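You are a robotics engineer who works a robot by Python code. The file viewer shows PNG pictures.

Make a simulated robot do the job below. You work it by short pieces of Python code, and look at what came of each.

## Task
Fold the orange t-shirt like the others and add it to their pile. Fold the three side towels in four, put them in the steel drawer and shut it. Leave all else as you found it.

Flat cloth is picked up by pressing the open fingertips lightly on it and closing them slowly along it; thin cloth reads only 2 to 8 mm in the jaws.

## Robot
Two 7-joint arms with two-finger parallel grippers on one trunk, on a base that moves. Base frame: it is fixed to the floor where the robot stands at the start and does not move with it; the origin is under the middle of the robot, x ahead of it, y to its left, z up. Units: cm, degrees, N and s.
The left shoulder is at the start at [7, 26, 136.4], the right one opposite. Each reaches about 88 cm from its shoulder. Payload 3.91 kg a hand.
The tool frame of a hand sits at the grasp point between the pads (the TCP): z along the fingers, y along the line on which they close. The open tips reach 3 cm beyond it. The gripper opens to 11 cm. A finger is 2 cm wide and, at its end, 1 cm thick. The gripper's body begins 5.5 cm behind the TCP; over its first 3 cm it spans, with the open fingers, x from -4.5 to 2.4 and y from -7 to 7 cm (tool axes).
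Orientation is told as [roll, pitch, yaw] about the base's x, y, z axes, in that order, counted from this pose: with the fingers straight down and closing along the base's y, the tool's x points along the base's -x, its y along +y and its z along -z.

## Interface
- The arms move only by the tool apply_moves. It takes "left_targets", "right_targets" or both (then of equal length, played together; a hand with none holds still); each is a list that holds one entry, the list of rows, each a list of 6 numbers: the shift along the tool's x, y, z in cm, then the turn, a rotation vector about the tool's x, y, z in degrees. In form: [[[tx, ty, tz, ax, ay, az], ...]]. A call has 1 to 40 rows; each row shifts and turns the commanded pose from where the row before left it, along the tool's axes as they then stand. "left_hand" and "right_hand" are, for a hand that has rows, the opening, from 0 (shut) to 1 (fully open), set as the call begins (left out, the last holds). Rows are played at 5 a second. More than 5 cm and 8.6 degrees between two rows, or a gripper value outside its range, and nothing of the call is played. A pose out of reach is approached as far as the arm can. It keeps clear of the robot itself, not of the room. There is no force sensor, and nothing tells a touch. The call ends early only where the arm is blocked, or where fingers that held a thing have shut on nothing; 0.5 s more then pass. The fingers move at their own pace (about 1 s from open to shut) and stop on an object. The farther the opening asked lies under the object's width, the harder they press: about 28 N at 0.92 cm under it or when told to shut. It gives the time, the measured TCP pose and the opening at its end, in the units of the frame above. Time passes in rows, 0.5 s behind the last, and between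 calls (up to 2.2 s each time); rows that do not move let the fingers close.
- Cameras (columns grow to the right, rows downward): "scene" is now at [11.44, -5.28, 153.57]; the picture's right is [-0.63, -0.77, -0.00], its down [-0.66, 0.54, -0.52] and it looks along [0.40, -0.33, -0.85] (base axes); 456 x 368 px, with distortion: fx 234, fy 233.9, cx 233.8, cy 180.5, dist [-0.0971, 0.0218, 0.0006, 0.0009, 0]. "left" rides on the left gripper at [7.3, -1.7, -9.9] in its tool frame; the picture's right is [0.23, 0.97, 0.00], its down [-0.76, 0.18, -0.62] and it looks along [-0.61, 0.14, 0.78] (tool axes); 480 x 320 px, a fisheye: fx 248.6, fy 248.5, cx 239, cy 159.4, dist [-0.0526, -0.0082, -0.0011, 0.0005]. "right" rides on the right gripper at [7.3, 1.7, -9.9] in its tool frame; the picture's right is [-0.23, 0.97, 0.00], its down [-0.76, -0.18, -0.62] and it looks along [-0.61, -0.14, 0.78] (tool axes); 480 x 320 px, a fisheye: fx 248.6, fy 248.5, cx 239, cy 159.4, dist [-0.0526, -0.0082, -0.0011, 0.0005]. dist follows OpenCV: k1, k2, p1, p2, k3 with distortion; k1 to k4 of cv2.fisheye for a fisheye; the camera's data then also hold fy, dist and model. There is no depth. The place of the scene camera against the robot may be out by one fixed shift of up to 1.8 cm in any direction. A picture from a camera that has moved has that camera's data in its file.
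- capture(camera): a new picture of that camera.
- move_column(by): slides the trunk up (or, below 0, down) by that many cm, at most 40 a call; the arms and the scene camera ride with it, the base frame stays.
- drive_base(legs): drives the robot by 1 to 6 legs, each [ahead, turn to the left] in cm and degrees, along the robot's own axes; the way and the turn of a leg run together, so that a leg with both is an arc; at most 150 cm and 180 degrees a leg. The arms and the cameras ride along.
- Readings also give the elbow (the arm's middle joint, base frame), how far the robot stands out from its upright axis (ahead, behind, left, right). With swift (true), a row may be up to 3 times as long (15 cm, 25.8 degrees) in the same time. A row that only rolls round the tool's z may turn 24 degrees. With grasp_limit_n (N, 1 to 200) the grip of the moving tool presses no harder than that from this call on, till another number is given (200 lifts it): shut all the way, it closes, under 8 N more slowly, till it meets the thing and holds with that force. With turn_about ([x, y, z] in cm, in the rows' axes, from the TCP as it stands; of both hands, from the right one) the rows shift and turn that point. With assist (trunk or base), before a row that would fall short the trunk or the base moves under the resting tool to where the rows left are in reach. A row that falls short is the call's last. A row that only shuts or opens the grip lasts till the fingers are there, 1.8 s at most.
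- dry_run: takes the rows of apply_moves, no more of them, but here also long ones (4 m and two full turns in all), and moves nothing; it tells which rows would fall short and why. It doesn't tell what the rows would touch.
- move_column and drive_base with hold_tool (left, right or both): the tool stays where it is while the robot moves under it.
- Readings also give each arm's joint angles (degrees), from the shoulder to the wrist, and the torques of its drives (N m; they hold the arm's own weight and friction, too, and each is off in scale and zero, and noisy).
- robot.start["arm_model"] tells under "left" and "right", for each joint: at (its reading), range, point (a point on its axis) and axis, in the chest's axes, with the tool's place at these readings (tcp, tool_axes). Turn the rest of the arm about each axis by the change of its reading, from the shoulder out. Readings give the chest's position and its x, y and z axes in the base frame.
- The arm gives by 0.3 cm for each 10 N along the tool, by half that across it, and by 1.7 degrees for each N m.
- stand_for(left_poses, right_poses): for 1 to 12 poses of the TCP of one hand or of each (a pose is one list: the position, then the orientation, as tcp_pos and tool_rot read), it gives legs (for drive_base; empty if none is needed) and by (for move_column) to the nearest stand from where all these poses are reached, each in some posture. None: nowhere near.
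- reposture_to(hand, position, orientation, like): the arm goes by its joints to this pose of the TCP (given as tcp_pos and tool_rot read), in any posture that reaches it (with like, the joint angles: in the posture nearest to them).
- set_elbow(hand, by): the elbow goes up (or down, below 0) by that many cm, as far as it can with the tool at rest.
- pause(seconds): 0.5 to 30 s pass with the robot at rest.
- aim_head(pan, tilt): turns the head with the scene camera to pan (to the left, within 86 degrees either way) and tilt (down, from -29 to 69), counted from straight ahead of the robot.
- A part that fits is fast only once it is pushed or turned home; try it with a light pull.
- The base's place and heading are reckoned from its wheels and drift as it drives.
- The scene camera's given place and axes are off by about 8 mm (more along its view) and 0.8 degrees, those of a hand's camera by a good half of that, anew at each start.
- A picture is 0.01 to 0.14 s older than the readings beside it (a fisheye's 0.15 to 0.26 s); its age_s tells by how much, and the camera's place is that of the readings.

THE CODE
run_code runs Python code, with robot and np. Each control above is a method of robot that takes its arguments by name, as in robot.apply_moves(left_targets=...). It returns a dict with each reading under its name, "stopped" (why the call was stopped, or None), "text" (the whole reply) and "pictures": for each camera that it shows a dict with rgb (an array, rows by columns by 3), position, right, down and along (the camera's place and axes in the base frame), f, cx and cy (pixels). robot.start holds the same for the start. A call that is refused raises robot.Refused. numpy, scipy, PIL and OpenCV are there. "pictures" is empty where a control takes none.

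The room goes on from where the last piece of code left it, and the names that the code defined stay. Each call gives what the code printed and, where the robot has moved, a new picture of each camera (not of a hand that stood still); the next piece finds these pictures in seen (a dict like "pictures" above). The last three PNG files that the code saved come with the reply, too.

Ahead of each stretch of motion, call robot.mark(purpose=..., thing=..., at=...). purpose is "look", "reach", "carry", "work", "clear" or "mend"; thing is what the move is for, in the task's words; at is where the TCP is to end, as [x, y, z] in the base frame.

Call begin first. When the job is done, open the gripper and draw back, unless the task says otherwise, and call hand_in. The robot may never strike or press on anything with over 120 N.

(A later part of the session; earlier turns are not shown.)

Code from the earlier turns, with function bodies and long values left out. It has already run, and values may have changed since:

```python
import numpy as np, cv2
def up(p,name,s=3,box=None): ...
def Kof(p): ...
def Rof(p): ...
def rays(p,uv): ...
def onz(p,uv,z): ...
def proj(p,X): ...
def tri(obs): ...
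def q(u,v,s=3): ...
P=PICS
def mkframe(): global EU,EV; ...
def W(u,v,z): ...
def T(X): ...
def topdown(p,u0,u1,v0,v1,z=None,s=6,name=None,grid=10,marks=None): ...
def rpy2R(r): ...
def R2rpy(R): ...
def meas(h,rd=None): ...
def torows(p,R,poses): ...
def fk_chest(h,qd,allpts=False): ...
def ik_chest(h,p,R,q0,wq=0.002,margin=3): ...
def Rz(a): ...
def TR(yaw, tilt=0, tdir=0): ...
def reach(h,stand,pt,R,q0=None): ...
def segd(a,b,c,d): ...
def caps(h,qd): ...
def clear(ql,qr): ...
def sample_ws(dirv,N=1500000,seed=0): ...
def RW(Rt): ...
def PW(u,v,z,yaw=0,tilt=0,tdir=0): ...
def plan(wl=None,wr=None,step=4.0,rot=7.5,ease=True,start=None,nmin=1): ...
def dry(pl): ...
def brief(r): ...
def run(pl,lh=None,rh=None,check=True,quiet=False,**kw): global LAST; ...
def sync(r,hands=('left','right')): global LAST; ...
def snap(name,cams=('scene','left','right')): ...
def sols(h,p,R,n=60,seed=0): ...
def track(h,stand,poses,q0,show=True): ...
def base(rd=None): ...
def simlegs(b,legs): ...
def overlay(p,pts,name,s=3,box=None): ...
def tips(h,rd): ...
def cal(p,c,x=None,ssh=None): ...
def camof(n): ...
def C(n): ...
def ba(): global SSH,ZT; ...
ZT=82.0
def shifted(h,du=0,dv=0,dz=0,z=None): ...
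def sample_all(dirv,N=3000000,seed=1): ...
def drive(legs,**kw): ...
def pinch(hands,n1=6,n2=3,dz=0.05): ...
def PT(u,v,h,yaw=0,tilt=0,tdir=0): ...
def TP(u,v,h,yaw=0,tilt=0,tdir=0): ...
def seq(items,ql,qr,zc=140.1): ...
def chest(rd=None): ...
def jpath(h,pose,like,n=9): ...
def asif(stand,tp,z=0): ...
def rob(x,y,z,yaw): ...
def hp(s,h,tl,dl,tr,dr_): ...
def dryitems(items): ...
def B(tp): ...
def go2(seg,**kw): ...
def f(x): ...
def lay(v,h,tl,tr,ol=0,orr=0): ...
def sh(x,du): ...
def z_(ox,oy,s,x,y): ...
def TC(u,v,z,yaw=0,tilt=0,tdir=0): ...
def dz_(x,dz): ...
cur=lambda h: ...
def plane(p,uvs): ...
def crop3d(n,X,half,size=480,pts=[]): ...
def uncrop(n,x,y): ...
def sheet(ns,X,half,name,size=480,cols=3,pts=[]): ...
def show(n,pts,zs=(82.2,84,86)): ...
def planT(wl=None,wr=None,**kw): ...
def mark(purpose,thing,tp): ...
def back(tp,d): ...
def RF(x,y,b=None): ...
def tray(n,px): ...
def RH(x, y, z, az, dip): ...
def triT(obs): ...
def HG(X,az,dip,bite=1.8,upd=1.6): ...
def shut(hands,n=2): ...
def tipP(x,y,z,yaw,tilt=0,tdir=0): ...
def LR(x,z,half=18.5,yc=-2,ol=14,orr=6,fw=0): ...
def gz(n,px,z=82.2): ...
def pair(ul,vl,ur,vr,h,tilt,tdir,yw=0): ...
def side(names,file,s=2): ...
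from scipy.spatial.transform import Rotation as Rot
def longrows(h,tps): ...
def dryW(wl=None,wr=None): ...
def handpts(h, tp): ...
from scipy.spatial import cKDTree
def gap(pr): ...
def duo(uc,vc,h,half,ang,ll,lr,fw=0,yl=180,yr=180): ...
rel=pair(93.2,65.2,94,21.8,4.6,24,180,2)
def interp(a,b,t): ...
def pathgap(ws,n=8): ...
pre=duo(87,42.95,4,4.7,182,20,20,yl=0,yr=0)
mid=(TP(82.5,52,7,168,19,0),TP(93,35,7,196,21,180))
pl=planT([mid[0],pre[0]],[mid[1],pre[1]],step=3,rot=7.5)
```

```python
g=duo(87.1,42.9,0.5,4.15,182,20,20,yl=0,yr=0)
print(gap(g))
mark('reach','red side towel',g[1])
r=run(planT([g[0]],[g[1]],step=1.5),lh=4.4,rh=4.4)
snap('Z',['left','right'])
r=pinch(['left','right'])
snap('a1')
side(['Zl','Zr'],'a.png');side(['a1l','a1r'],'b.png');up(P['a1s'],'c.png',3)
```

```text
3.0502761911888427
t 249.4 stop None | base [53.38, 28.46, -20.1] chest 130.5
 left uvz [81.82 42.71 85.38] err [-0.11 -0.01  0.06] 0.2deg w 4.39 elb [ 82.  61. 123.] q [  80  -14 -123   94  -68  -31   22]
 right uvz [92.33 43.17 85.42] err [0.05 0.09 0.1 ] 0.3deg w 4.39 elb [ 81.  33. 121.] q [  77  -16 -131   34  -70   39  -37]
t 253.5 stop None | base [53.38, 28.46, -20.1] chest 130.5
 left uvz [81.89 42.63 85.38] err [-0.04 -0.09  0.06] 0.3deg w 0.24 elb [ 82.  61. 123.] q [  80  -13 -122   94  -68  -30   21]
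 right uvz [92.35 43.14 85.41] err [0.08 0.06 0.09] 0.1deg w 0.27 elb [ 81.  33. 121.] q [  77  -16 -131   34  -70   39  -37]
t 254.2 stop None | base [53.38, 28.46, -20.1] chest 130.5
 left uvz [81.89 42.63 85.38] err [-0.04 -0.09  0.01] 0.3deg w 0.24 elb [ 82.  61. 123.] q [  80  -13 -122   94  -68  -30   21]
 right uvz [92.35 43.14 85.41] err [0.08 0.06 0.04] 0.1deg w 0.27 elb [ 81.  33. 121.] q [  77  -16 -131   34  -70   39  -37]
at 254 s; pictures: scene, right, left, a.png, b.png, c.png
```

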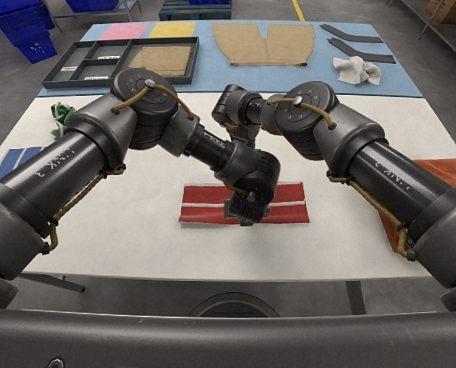

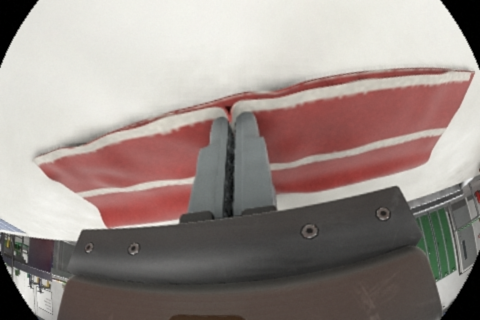

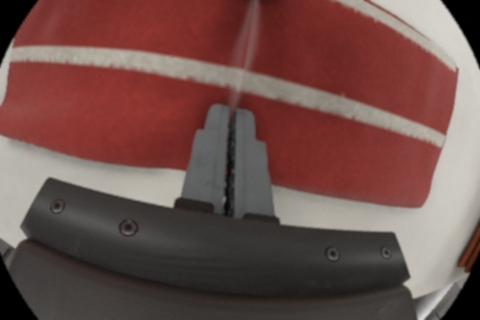

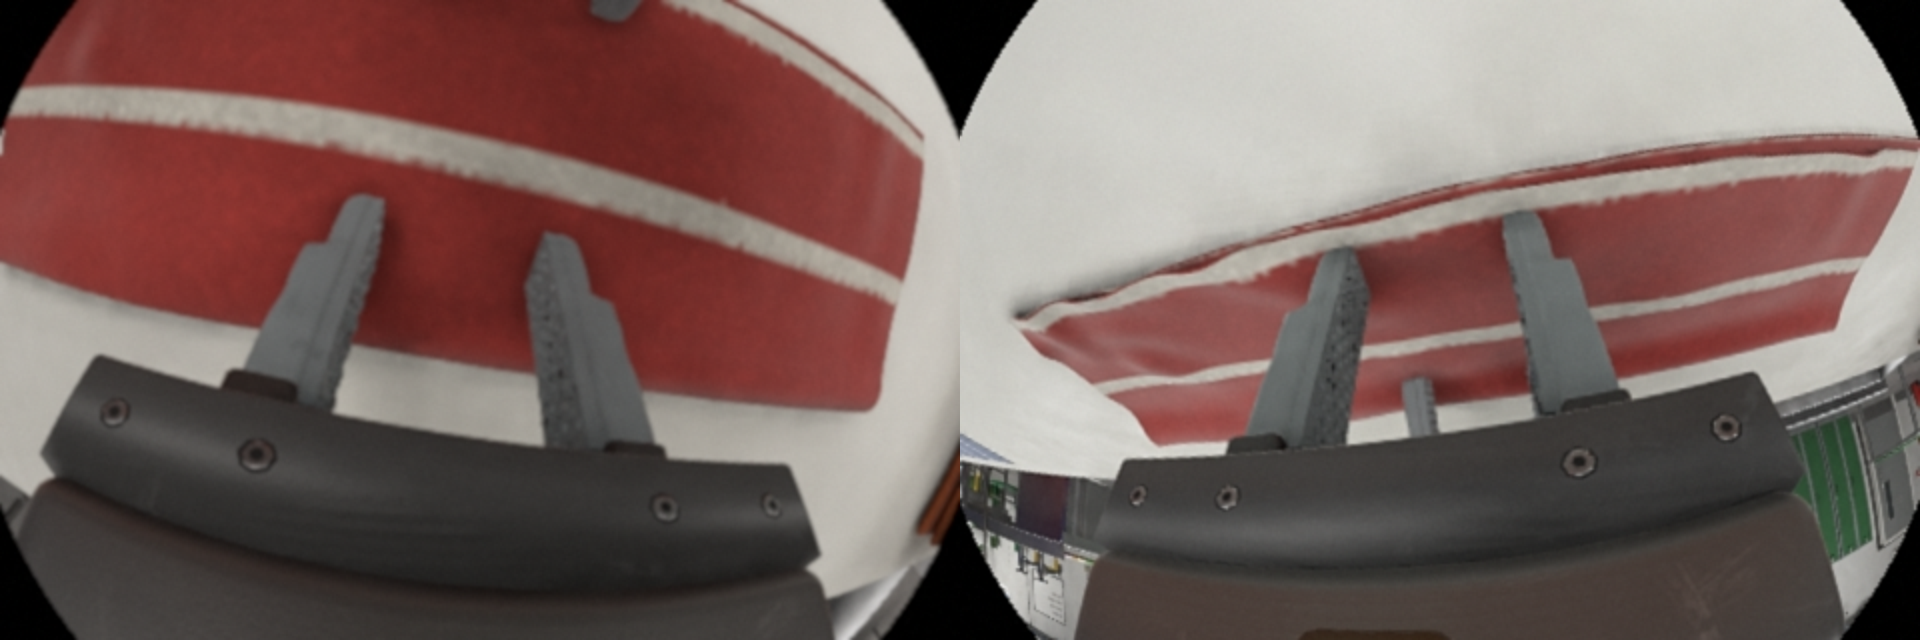

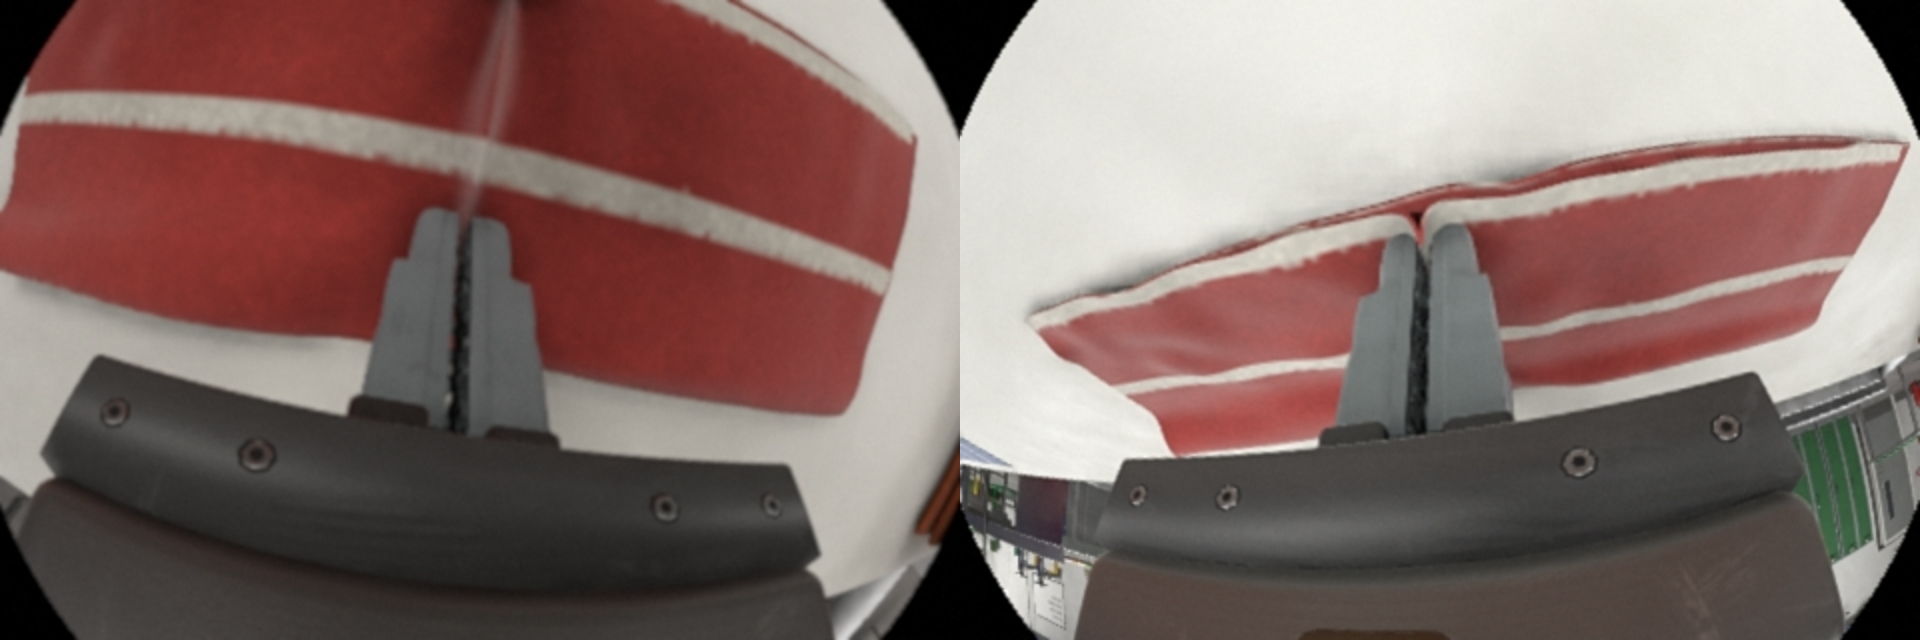

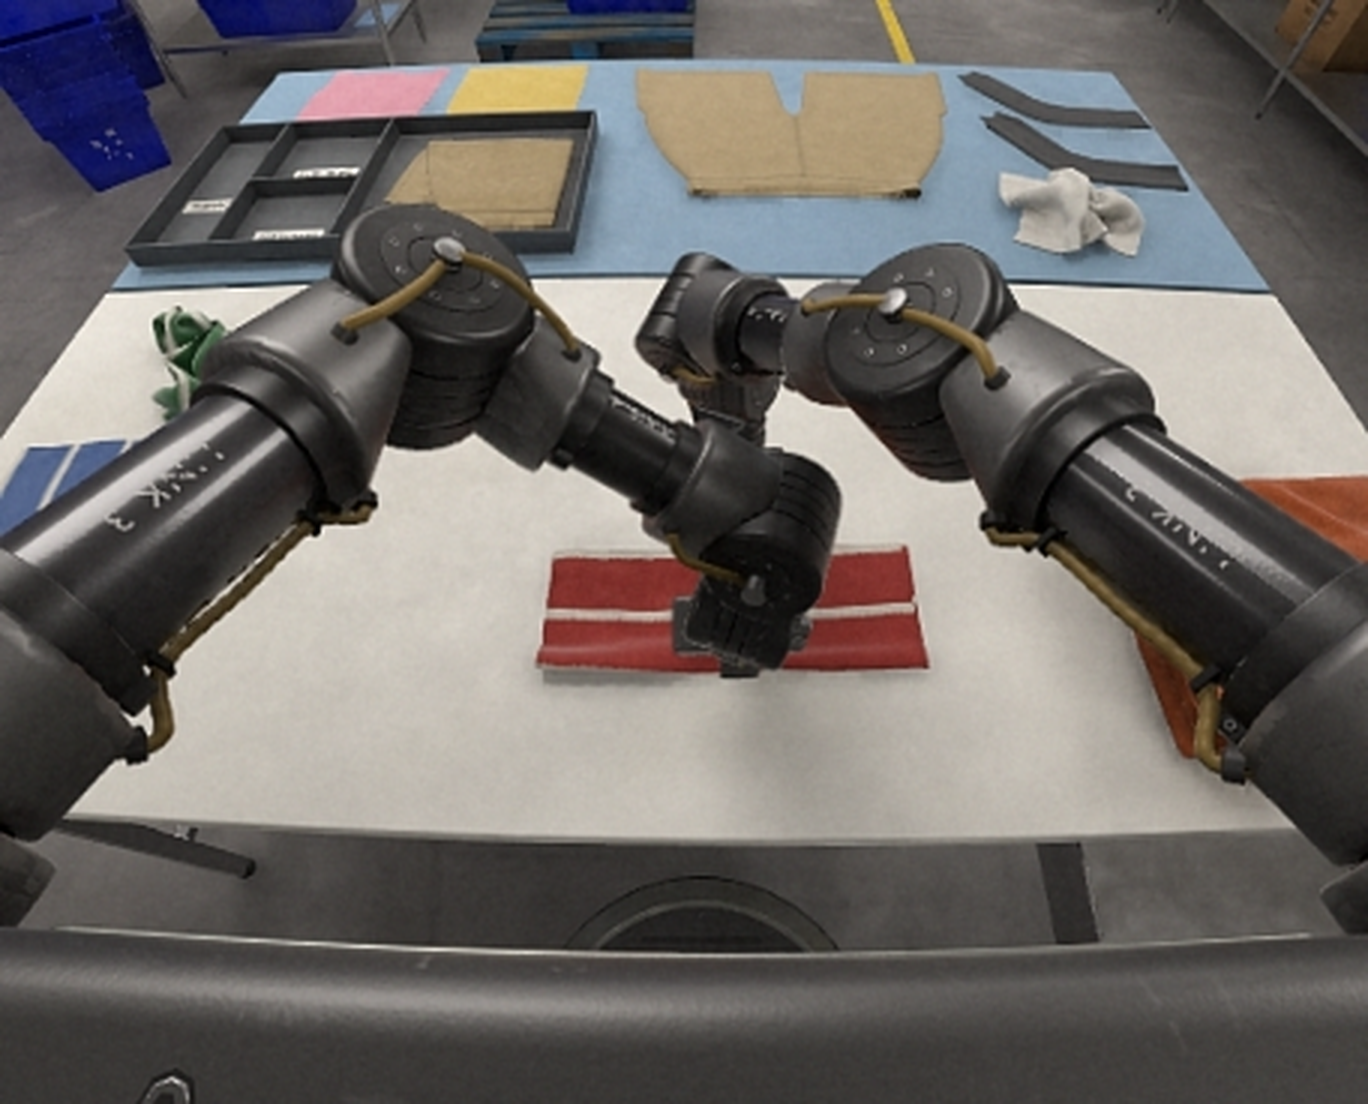

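```python
up(P['a1r'],'a.png',10,box=(160,70,320,160))
topdown(C('a1r'),76,98,18,68,s=24,name='b.png',grid=2,z=82.4)
topdown(C('Zr'),76,98,18,68,s=24,name='c.png',grid=2,z=82.4)
```

```text
at 254 s; pictures: a.png, b.png, c.png
```

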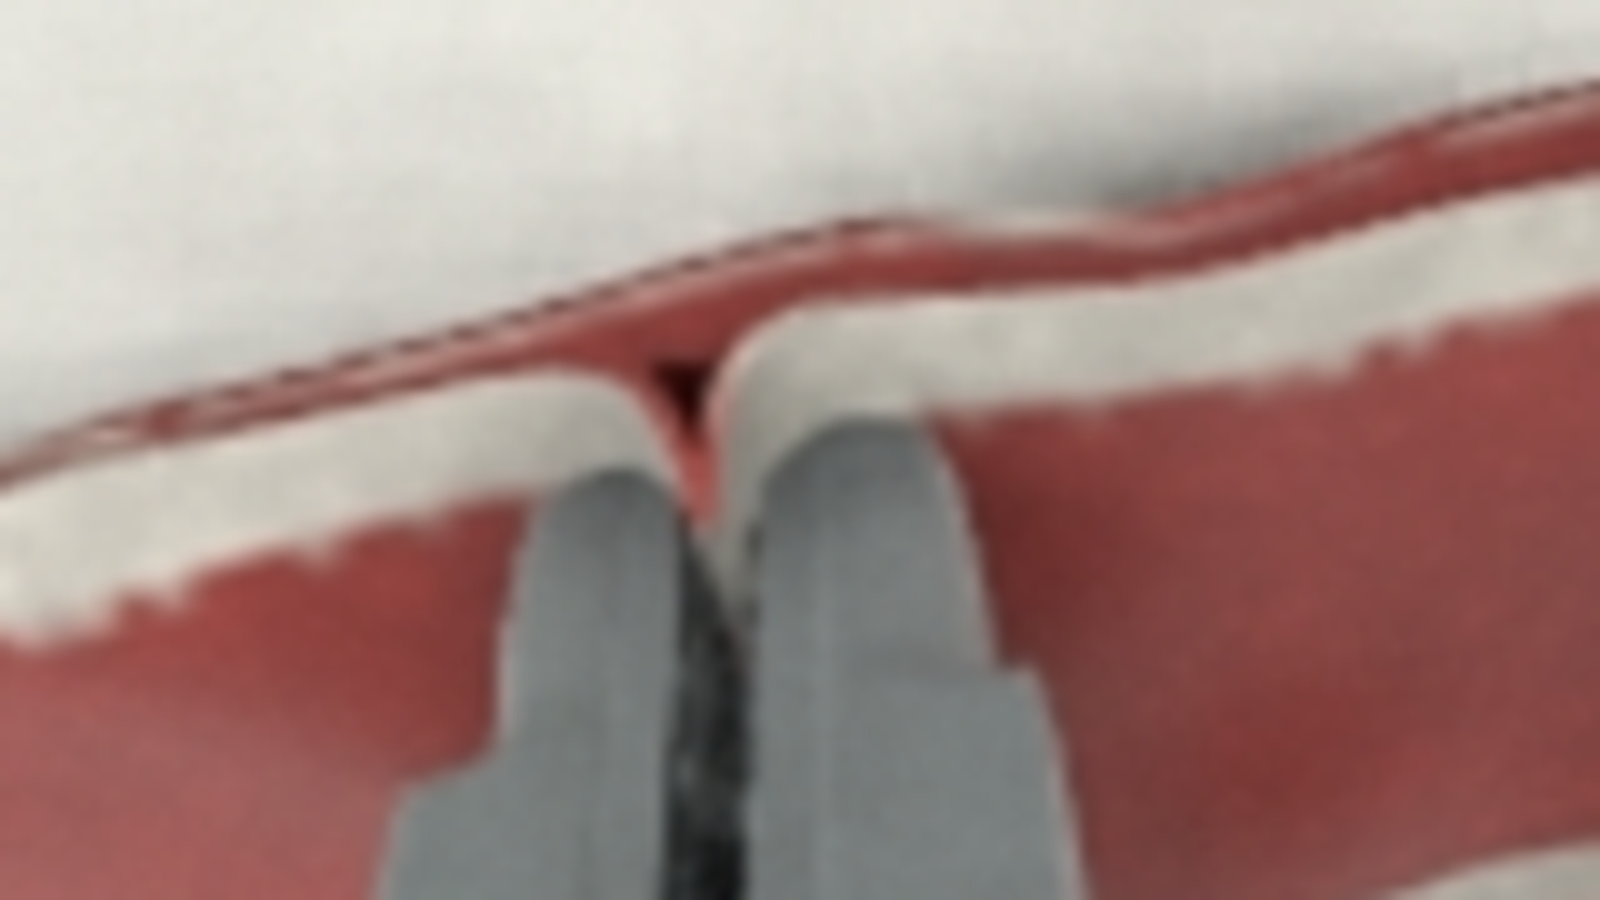

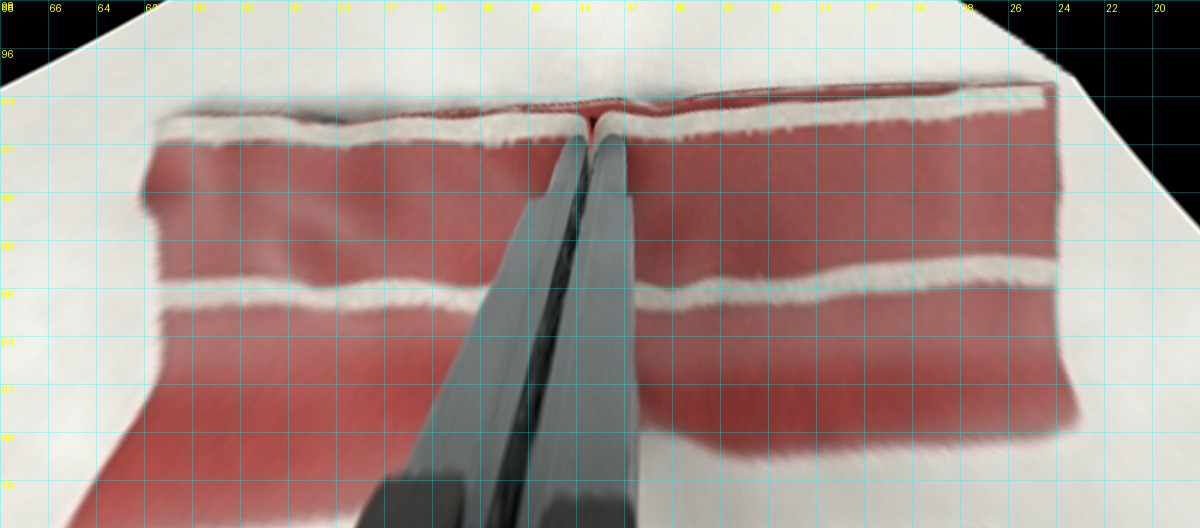

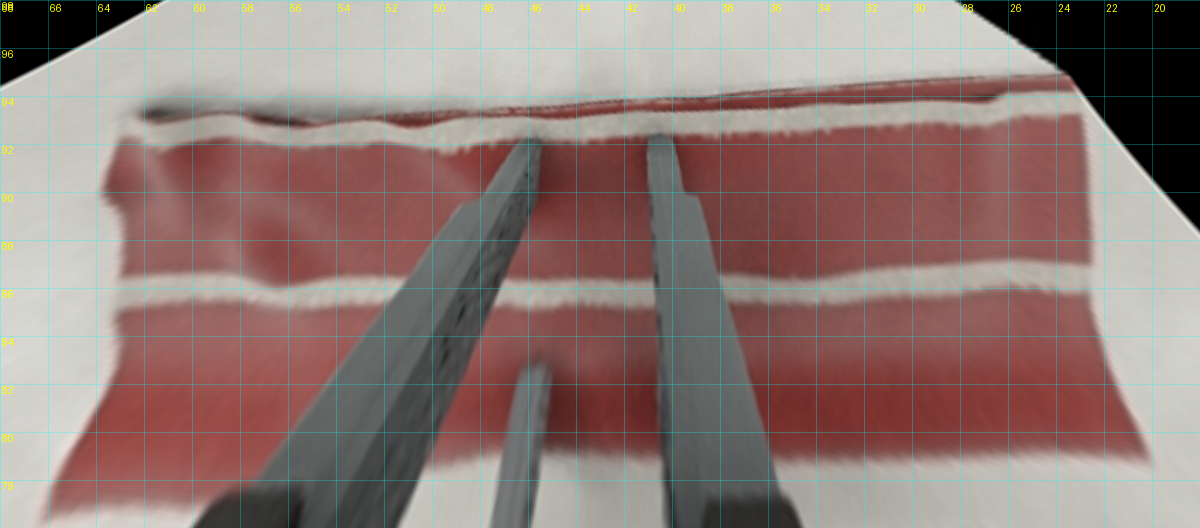

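```python
upp=duo(87.1,42.9,1.6,4.15,182,20,20,yl=0,yr=0)
g=duo(87.1,42.9,0.22,4.15,182,20,20,yl=0,yr=0)
mark('mend','red side towel',g[1])
r=run(planT([upp[0]],[upp[1]],step=0.5,nmin=3),lh=7.0,rh=7.0)
snap('b0',['left','right'])
r=run(planT([g[0]],[g[1]],step=0.7),lh=7.0,rh=7.0)
snap('b1',['left','right'])
r=pinch(['left','right'])
snap('b2')
side(['b1l','b1r'],'a.png');side(['b2l','b2r'],'b.png');up(P['b2r'],'c.png',10,box=(160,70,320,160))
```

```text
t 255.6 stop None | base [53.38, 28.46, -20.1] chest 130.5
 left uvz [81.89 42.71 86.35] err [-0.04 -0.01 -0.07] 0.4deg w 7.04 elb [ 82.  61. 123.] q [  81  -13 -122   96  -69  -30   22]
 right uvz [92.38 43.19 86.36] err [ 0.11  0.11 -0.06] 0.1deg w 6.94 elb [ 82.  32. 122.] q [  79  -15 -129   36  -71   37  -36]
t 256.7 stop None | base [53.38, 28.46, -20.1] chest 130.5
 left uvz [81.86 42.62 85.36] err [-0.07 -0.1   0.32] 0.1deg w 6.94 elb [ 82.  61. 122.] q [  80  -13 -122   94  -68  -31   21]
 right uvz [92.33 43.17 85.38] err [0.05 0.09 0.34] 0.2deg w 6.94 elb [ 81.  33. 121.] q [  77  -16 -132   33  -70   40  -37]
t 262.9 stop None | base [53.38, 28.46, -20.1] chest 130.5
 left uvz [81.82 42.59 85.36] err [-0.11 -0.13  0.32] 0.2deg w 0.37 elb [ 82.  60. 122.] q [  80  -14 -122   94  -68  -31   21]
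 right uvz [92.38 43.18 85.38] err [0.1  0.1  0.34] 0.3deg w 0.54 elb [ 81.  33. 120.] q [  77  -17 -132   32  -70   40  -38]
t 263.6 stop None | base [53.38, 28.46, -20.1] chest 130.5
 left uvz [81.83 42.59 85.36] err [-0.1  -0.13  0.27] 0.2deg w 0.34 elb [ 82.  61. 122.] q [  80  -14 -122   94  -68  -31   21]
 right uvz [92.38 43.17 85.38] err [0.11 0.09 0.29] 0.3deg w 0.51 elb [ 81.  33. 121.] q [  77  -17 -131   32  -70   40  -38]
at 264 s; pictures: scene, a.png, b.png, c.png
```

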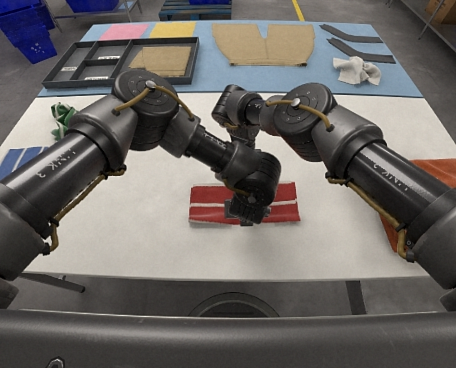

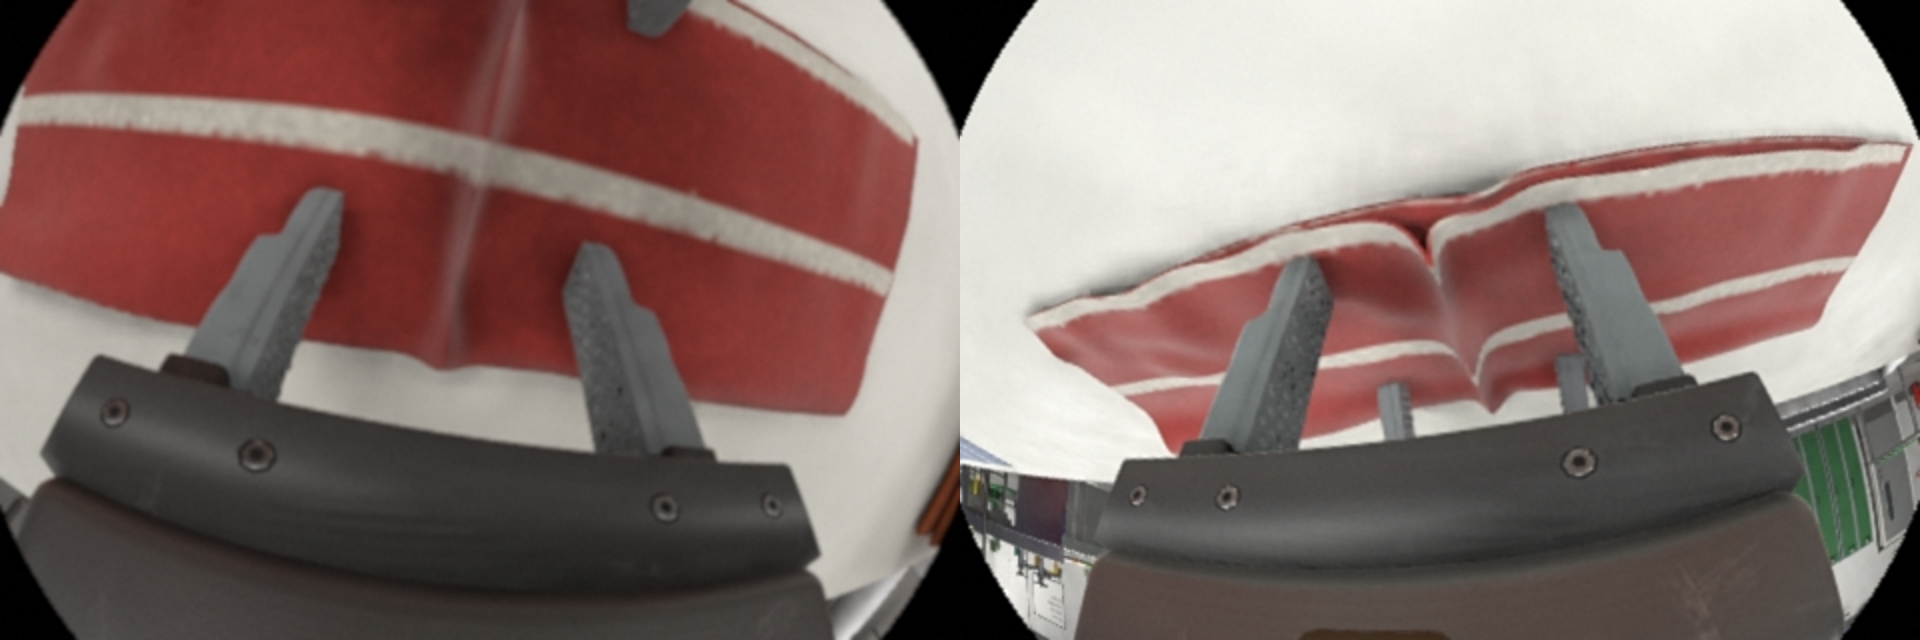

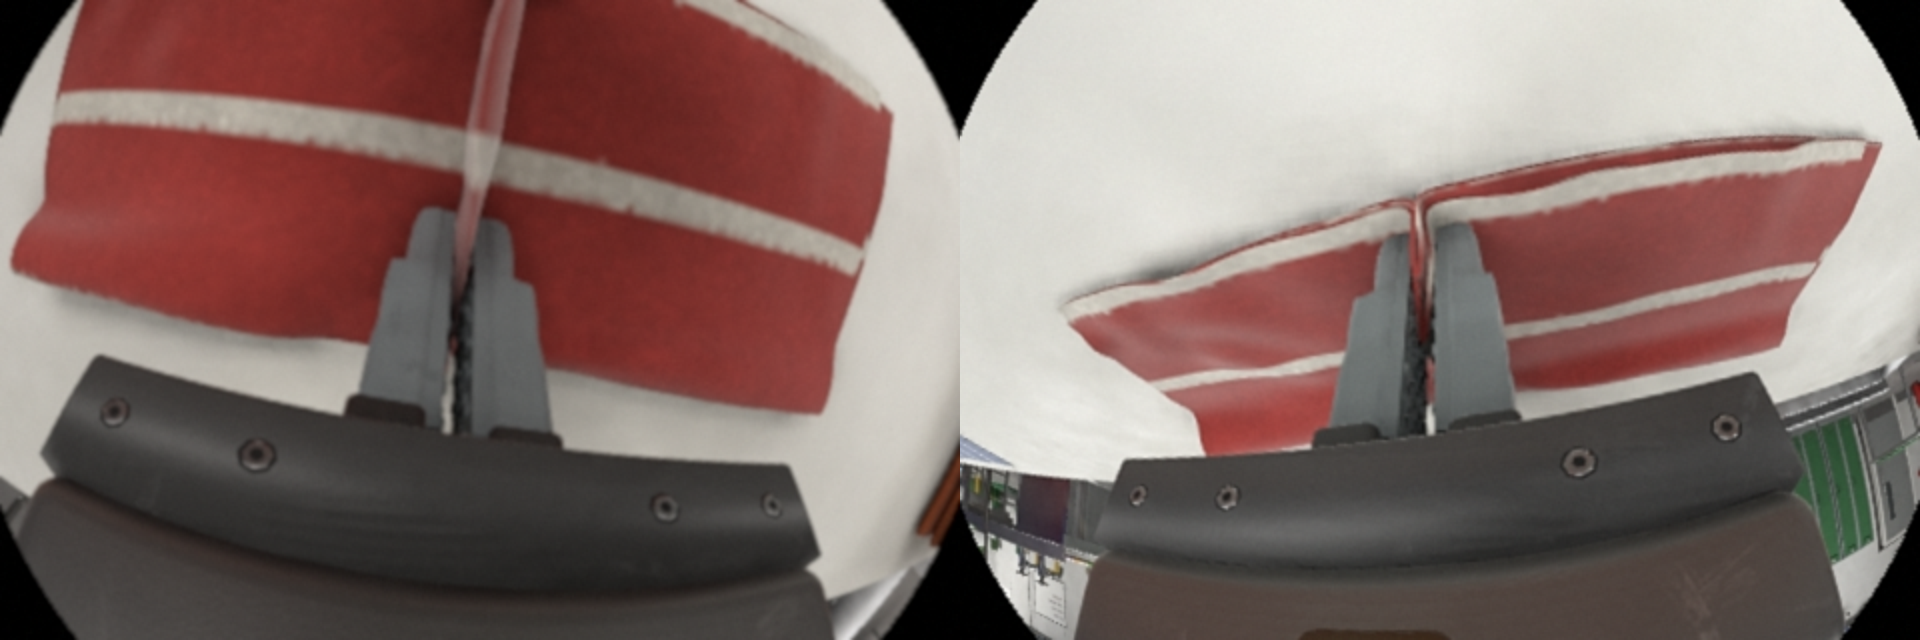

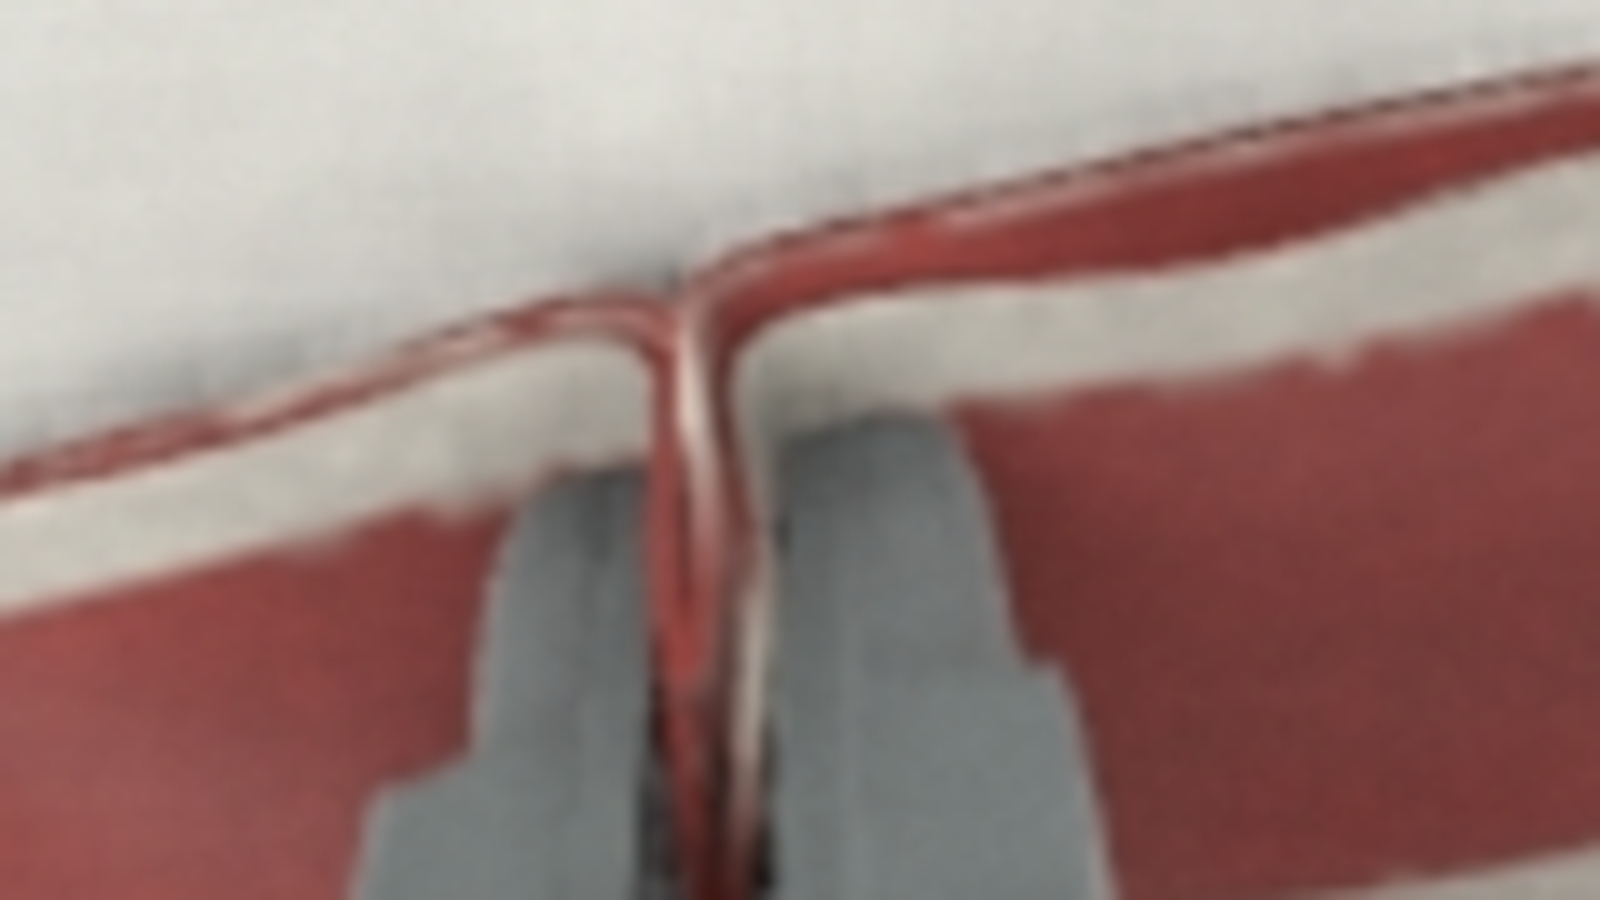

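```python
def D2(u,v,h,ang,fw=0,half=4.15,ln=20): return duo(u,v,h,half,ang,ln,ln,fw=fw,yl=0,yr=0)
# fw>0: fingers lean towards n=(-sin ang, cos ang); for ang 90 that is -u
for u0 in (74,77):
  for fw in (30,40):
    S=[D2(87.1,42.9,10,182),D2(86,43.3,19,172),D2(80,44.5,19.5,125),D2(u0,45.5,18,90),D2(u0+3,45.5,14,90,5),D2(u0+12,45.5,6,90,25),D2(u0+17.5,45.5,1.8,90,fw),D2(u0+21.5,45.5,5.5,90,fw,half=5)]
    print(u0,fw,pathgap(S,3),dryW([s[0] for s in S],[s[1] for s in S])[:500])
```

```text
74 30 2.1 every row is in reach
74 40 1.6 left hand would fall short: row 7, 8 (row 7: joint 3 at its end (1 is at the shoulder); short by 1.3 cm and 2.0 degrees; the last pose is in reach with the trunk moved by -5.0 cm; with assist the robot looks for a place from which the rows are in reach)
right hand would fall short: row 7, 8 (row 7: joint 3 at its end (1 is at the shoulder); short by 1.0 cm and 2.0 degrees; the last pose is in reach with the trunk moved by -5.0 cm; with assist the robot looks for a place from which the rows are i
77 30 2.1 left hand would fall short: row 7, 8 (row 7: joint 3 at its end (1 is at the shoulder); short by 0.3 cm and 0.0 degrees; another posture of the arm reaches the last pose; with assist the robot looks for a place from which the rows are in reach)
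right hand would fall short: row 8 (row 8: joint 3 at its end (1 is at the shoulder); short by 4.6 cm and 0.0 degrees; another posture of the arm reaches the last pose; with assist the robot looks for a place from which the rows are in reach)
77 40 1.6 left hand would fall short: row 7, 8 (row 7: joint 3 at its end (1 is at the shoulder); short by 2.9 cm and 5.0 degrees; the last pose is in reach with the trunk moved by -15.0 cm; with assist the robot looks for a place from which the rows are in reach)
right hand would fall short: row 7, 8 (row 7: joint 3 at its end (1 is at the shoulder); short by 2.5 cm and 5.0 degrees; the last pose is in reach with the trunk moved by -10.0 cm; with assist the robot looks for a place from which the rows are
at 264 s; pictures: scene
```

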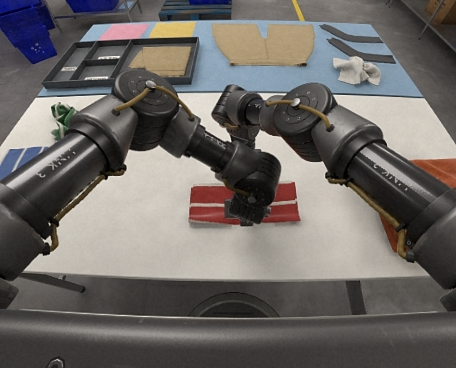

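```python
def D2(u,v,h,ang,fw=0,half=4.15,ln=20,yl=0,yr=0):
    pr=duo(u,v,h,half,ang,ln,ln,yl=yl,yr=yr)
    a=np.radians(ang);e=np.array([np.cos(a),np.sin(a),0]);c=np.array([u,v,ZT+h])
    Q=Rot.from_rotvec(e*np.radians(fw)).as_matrix()
    return tuple((c+Q@(p-c),Q@R) for p,R in pr)
print(D2(80,45,5,90,30)[0][1][:,2])
for u0 in (98,101):
  for fw in (-40,-50):
    S=[D2(87.1,42.9,10,182),D2(88,43.3,19,172),D2(94,44.5,19.5,125),D2(u0,45.5,18,90),D2(u0-3,45.5,14,90,-5),D2(u0-12,45.5,6,90,-30),D2(u0-17.5,45.5,1.8,90,fw),D2(u0-22.5,45.5,6,90,fw,half=5)]
    print(u0,fw,pathgap(S,3),dryW([s[0] for s in S],[s[1] for s in S])[:400])
for u0 in (72,74):
  for fw in (35,):
    S=[D2(87.1,42.9,10,182),D2(86,43.3,19,172),D2(80,44.5,19.5,125),D2(u0,45.5,18,90),D2(u0+3,45.5,14,90,5),D2(u0+12,45.5,6,90,25),D2(u0+17.5,45.5,1.8,90,fw),D2(u0+21.5,45.5,5.5,90,fw,half=5)]
    print(u0,fw,pathgap(S,3),dryW([s[0] for s in S],[s[1] for s in S])[:400])
```

```text
[-0.47 -0.34 -0.81]
98 -40 2.3 left hand would fall short: row 8 (row 8: joint 3, 7 at its end (1 is at the shoulder); short by 4.5 cm and 0.0 degrees; another posture of the arm reaches the last pose; with assist the robot looks for a place from which the rows are in reach)
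right hand would fall short: row 8 (row 8: joint 3, 5 at its end (1 is at the shoulder); short by 4.1 cm and 0.0 degrees; the last pose is in reach with th
98 -50 2.3 left hand would fall short: row 7, 8 (row 7: joint 3, 7 at its end (1 is at the shoulder); short by 2.4 cm and 6.0 degrees; another posture of the arm reaches the last pose; with assist the robot looks for a place from which the rows are in reach)
101 -40 2.3 right hand would fall short: row 8 (row 8: joint 3 at its end (1 is at the shoulder); short by 1.8 cm and 0.0 degrees; the last pose is in reach with the trunk moved by 5.0 cm; with assist the robot looks for a place from which the rows are in reach)
101 -50 2.3 left hand would fall short: row 7, 8 (row 7: joint 3, 7 at its end (1 is at the shoulder); short by 1.3 cm and 3.0 degrees; another posture of the arm reaches the last pose; with assist the robot looks for a place from which the rows are in reach)
72 35 2.3 every row is in reach
74 35 2.3 left hand would fall short: row 8 (row 8: joint 3 at its end (1 is at the shoulder); short by 2.7 cm and 0.0 degrees; another posture of the arm reaches the last pose; with assist the robot looks for a place from which the rows are in reach)
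right hand would fall short: row 8 (row 8: joint 3 at its end (1 is at the shoulder); short by 1.0 cm and 0.0 degrees; another posture of the arm reaches the
at 264 s; pictures: scene
```

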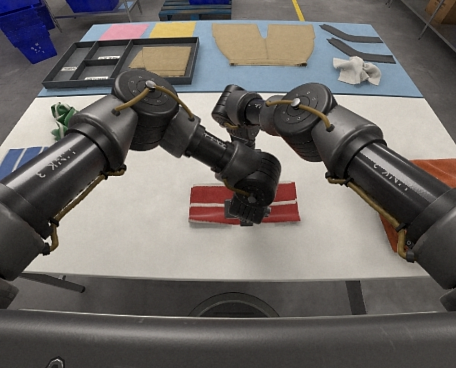

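```python
S=[D2(87.1,42.9,8,182),D2(87,43,15,180),D2(85.5,43.4,19,168)]
for t in np.linspace(0,1,5)[1:]:
    S.append(D2(85.5+(72-85.5)*t,43.4+(45.5-43.4)*t,19.5-0.5*t,168+(90-168)*t))
print(pathgap(S,3))
pl=planT([s[0] for s in S],[s[1] for s in S],step=2.2,rot=6)
mark('work','red side towel',S[-1][1])
r=run(pl)
snap('c1')
up(P['c1s'],'a.png',3);side(['c1l','c1r'],'b.png')
```

```text
2.9
t 269.1 stop None | base [53.38, 28.46, -20.1] chest 130.5
 left uvz [ 72.01  50.6  103.84] err [ 0.01 -0.08  0.02] 0.2deg w 0.34 elb [ 83.  79. 135.] q [  99   16 -106  139  -57  -14  -62]
 right uvz [ 72.13  40.4  103.83] err [0.13 0.07 0.01] 0.4deg w 0.48 elb [ 84.  11. 131.] q [ 92  18 -97 141 -67 -14 121]
at 269 s; pictures: scene, right, left, a.png, b.png
```

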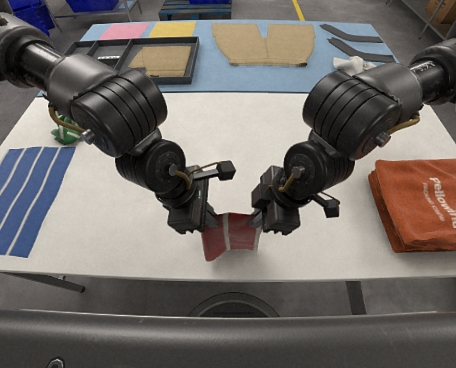

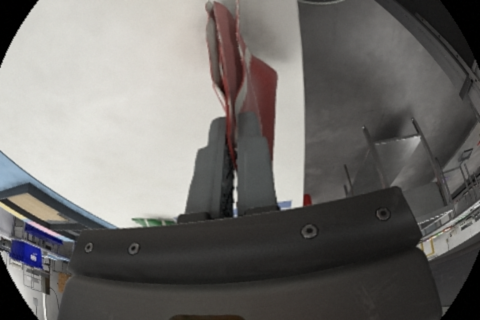

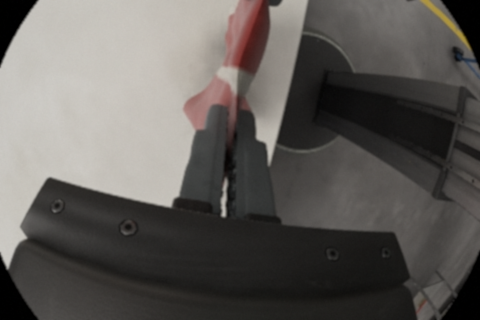

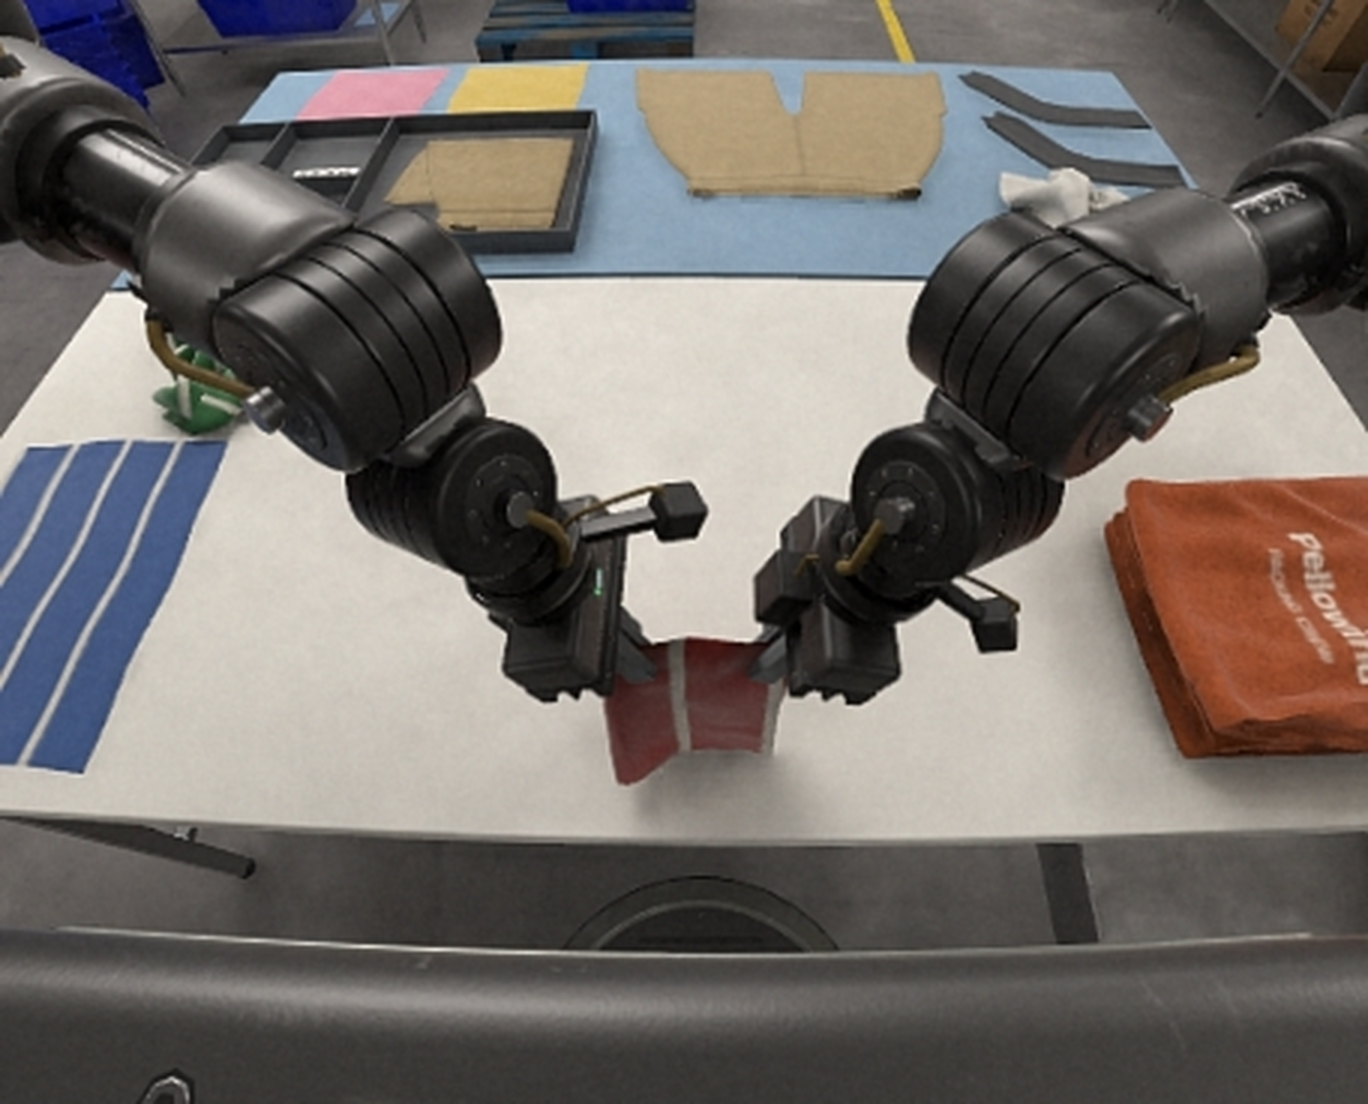

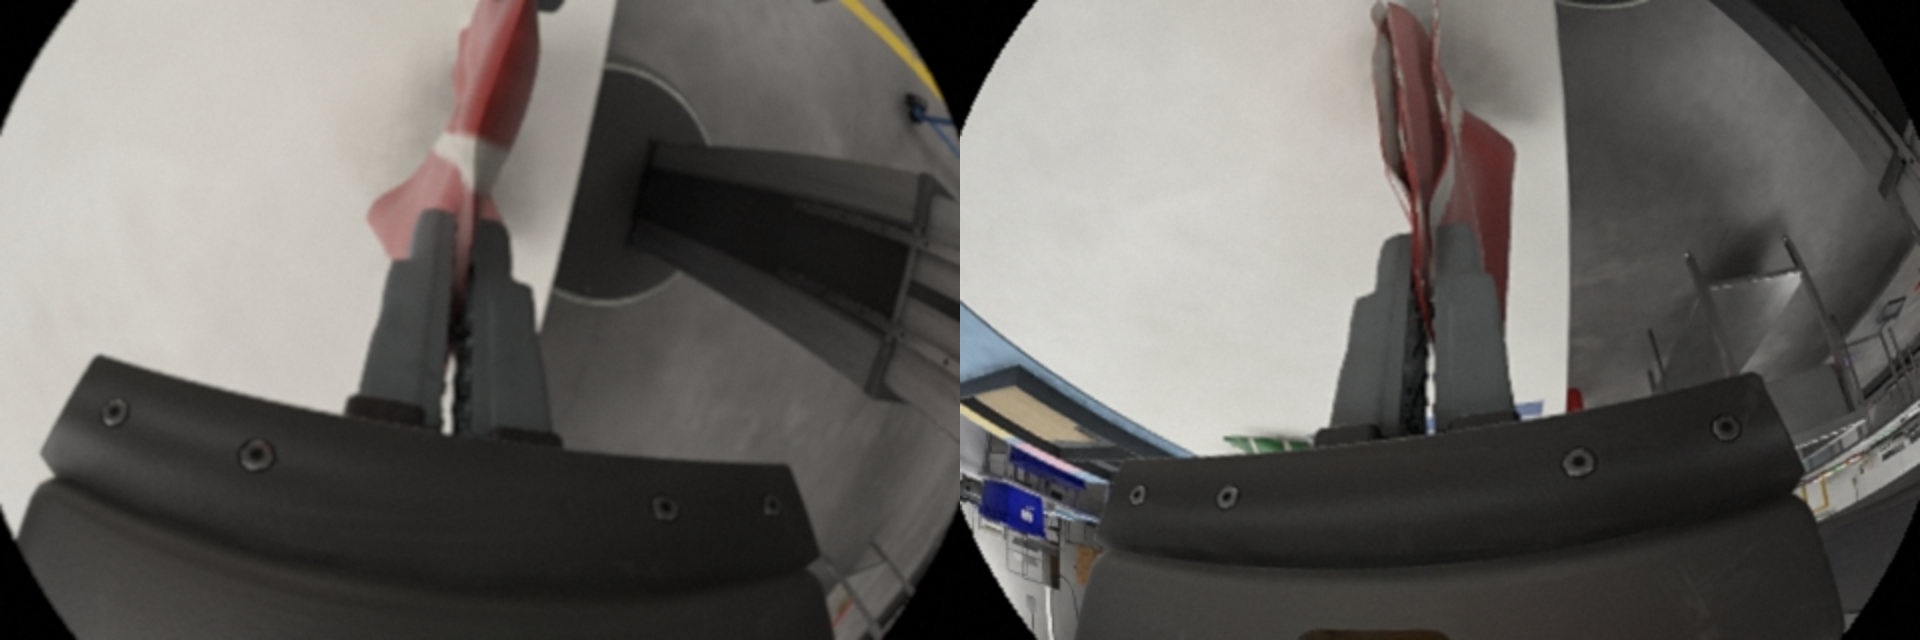

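```python
for ue,fw in ((93,30),(93,25),(92,30)):
    S=[D2(74.5,45.5,16.2,90),D2(80.5,45.5,13.6,90,5),D2(ue-5,45.5,6.5,90,18),D2(ue,45.5,1.9,90,fw)]
    E=[D2(ue+2.2,45.5,6,90,fw-8,half=6.5)]
    print(ue,fw,pathgap(S+E,3),dry(planT([s[0] for s in S+E],[s[1] for s in S+E],step=2.5))[:500])
```

```text
93 30 3.1 every row is in reach
93 25 3.1 every row is in reach
92 30 3.1 every row is in reach
at 270 s; pictures: scene
```

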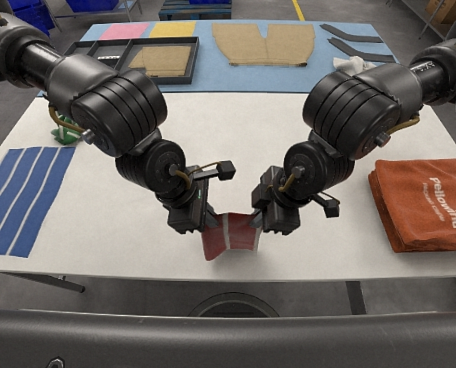

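```python
ue,fw=93,30
S=[D2(74.5,45.5,16.2,90),D2(80.5,45.5,13.6,90,5),D2(ue-5,45.5,6.5,90,18),D2(ue,45.5,1.9,90,fw)]
mark('work','red side towel',S[-1][1])
r=run(planT([s[0] for s in S],[s[1] for s in S],step=1.8))
snap('c2')
up(P['c2s'],'a.png',8,box=(170,140,310,260));side(['c2l','c2r'],'b.png')
```

```text
t 274.3 stop None | base [53.38, 28.46, -20.1] chest 130.6
 left uvz [94.38 50.67 86.27] err [-0.03 -0.01 -0.07] 0.1deg w 0.34 elb [ 82.  65. 120.] q [  77   -8 -136   33  -50   63 -119]
 right uvz [94.44 40.38 86.31] err [ 0.03  0.05 -0.03] 0.2deg w 0.48 elb [ 83.  27. 120.] q [  76   -7 -132   30  -59   60   54]
at 274 s; pictures: scene, right, left, a.png, b.png
```

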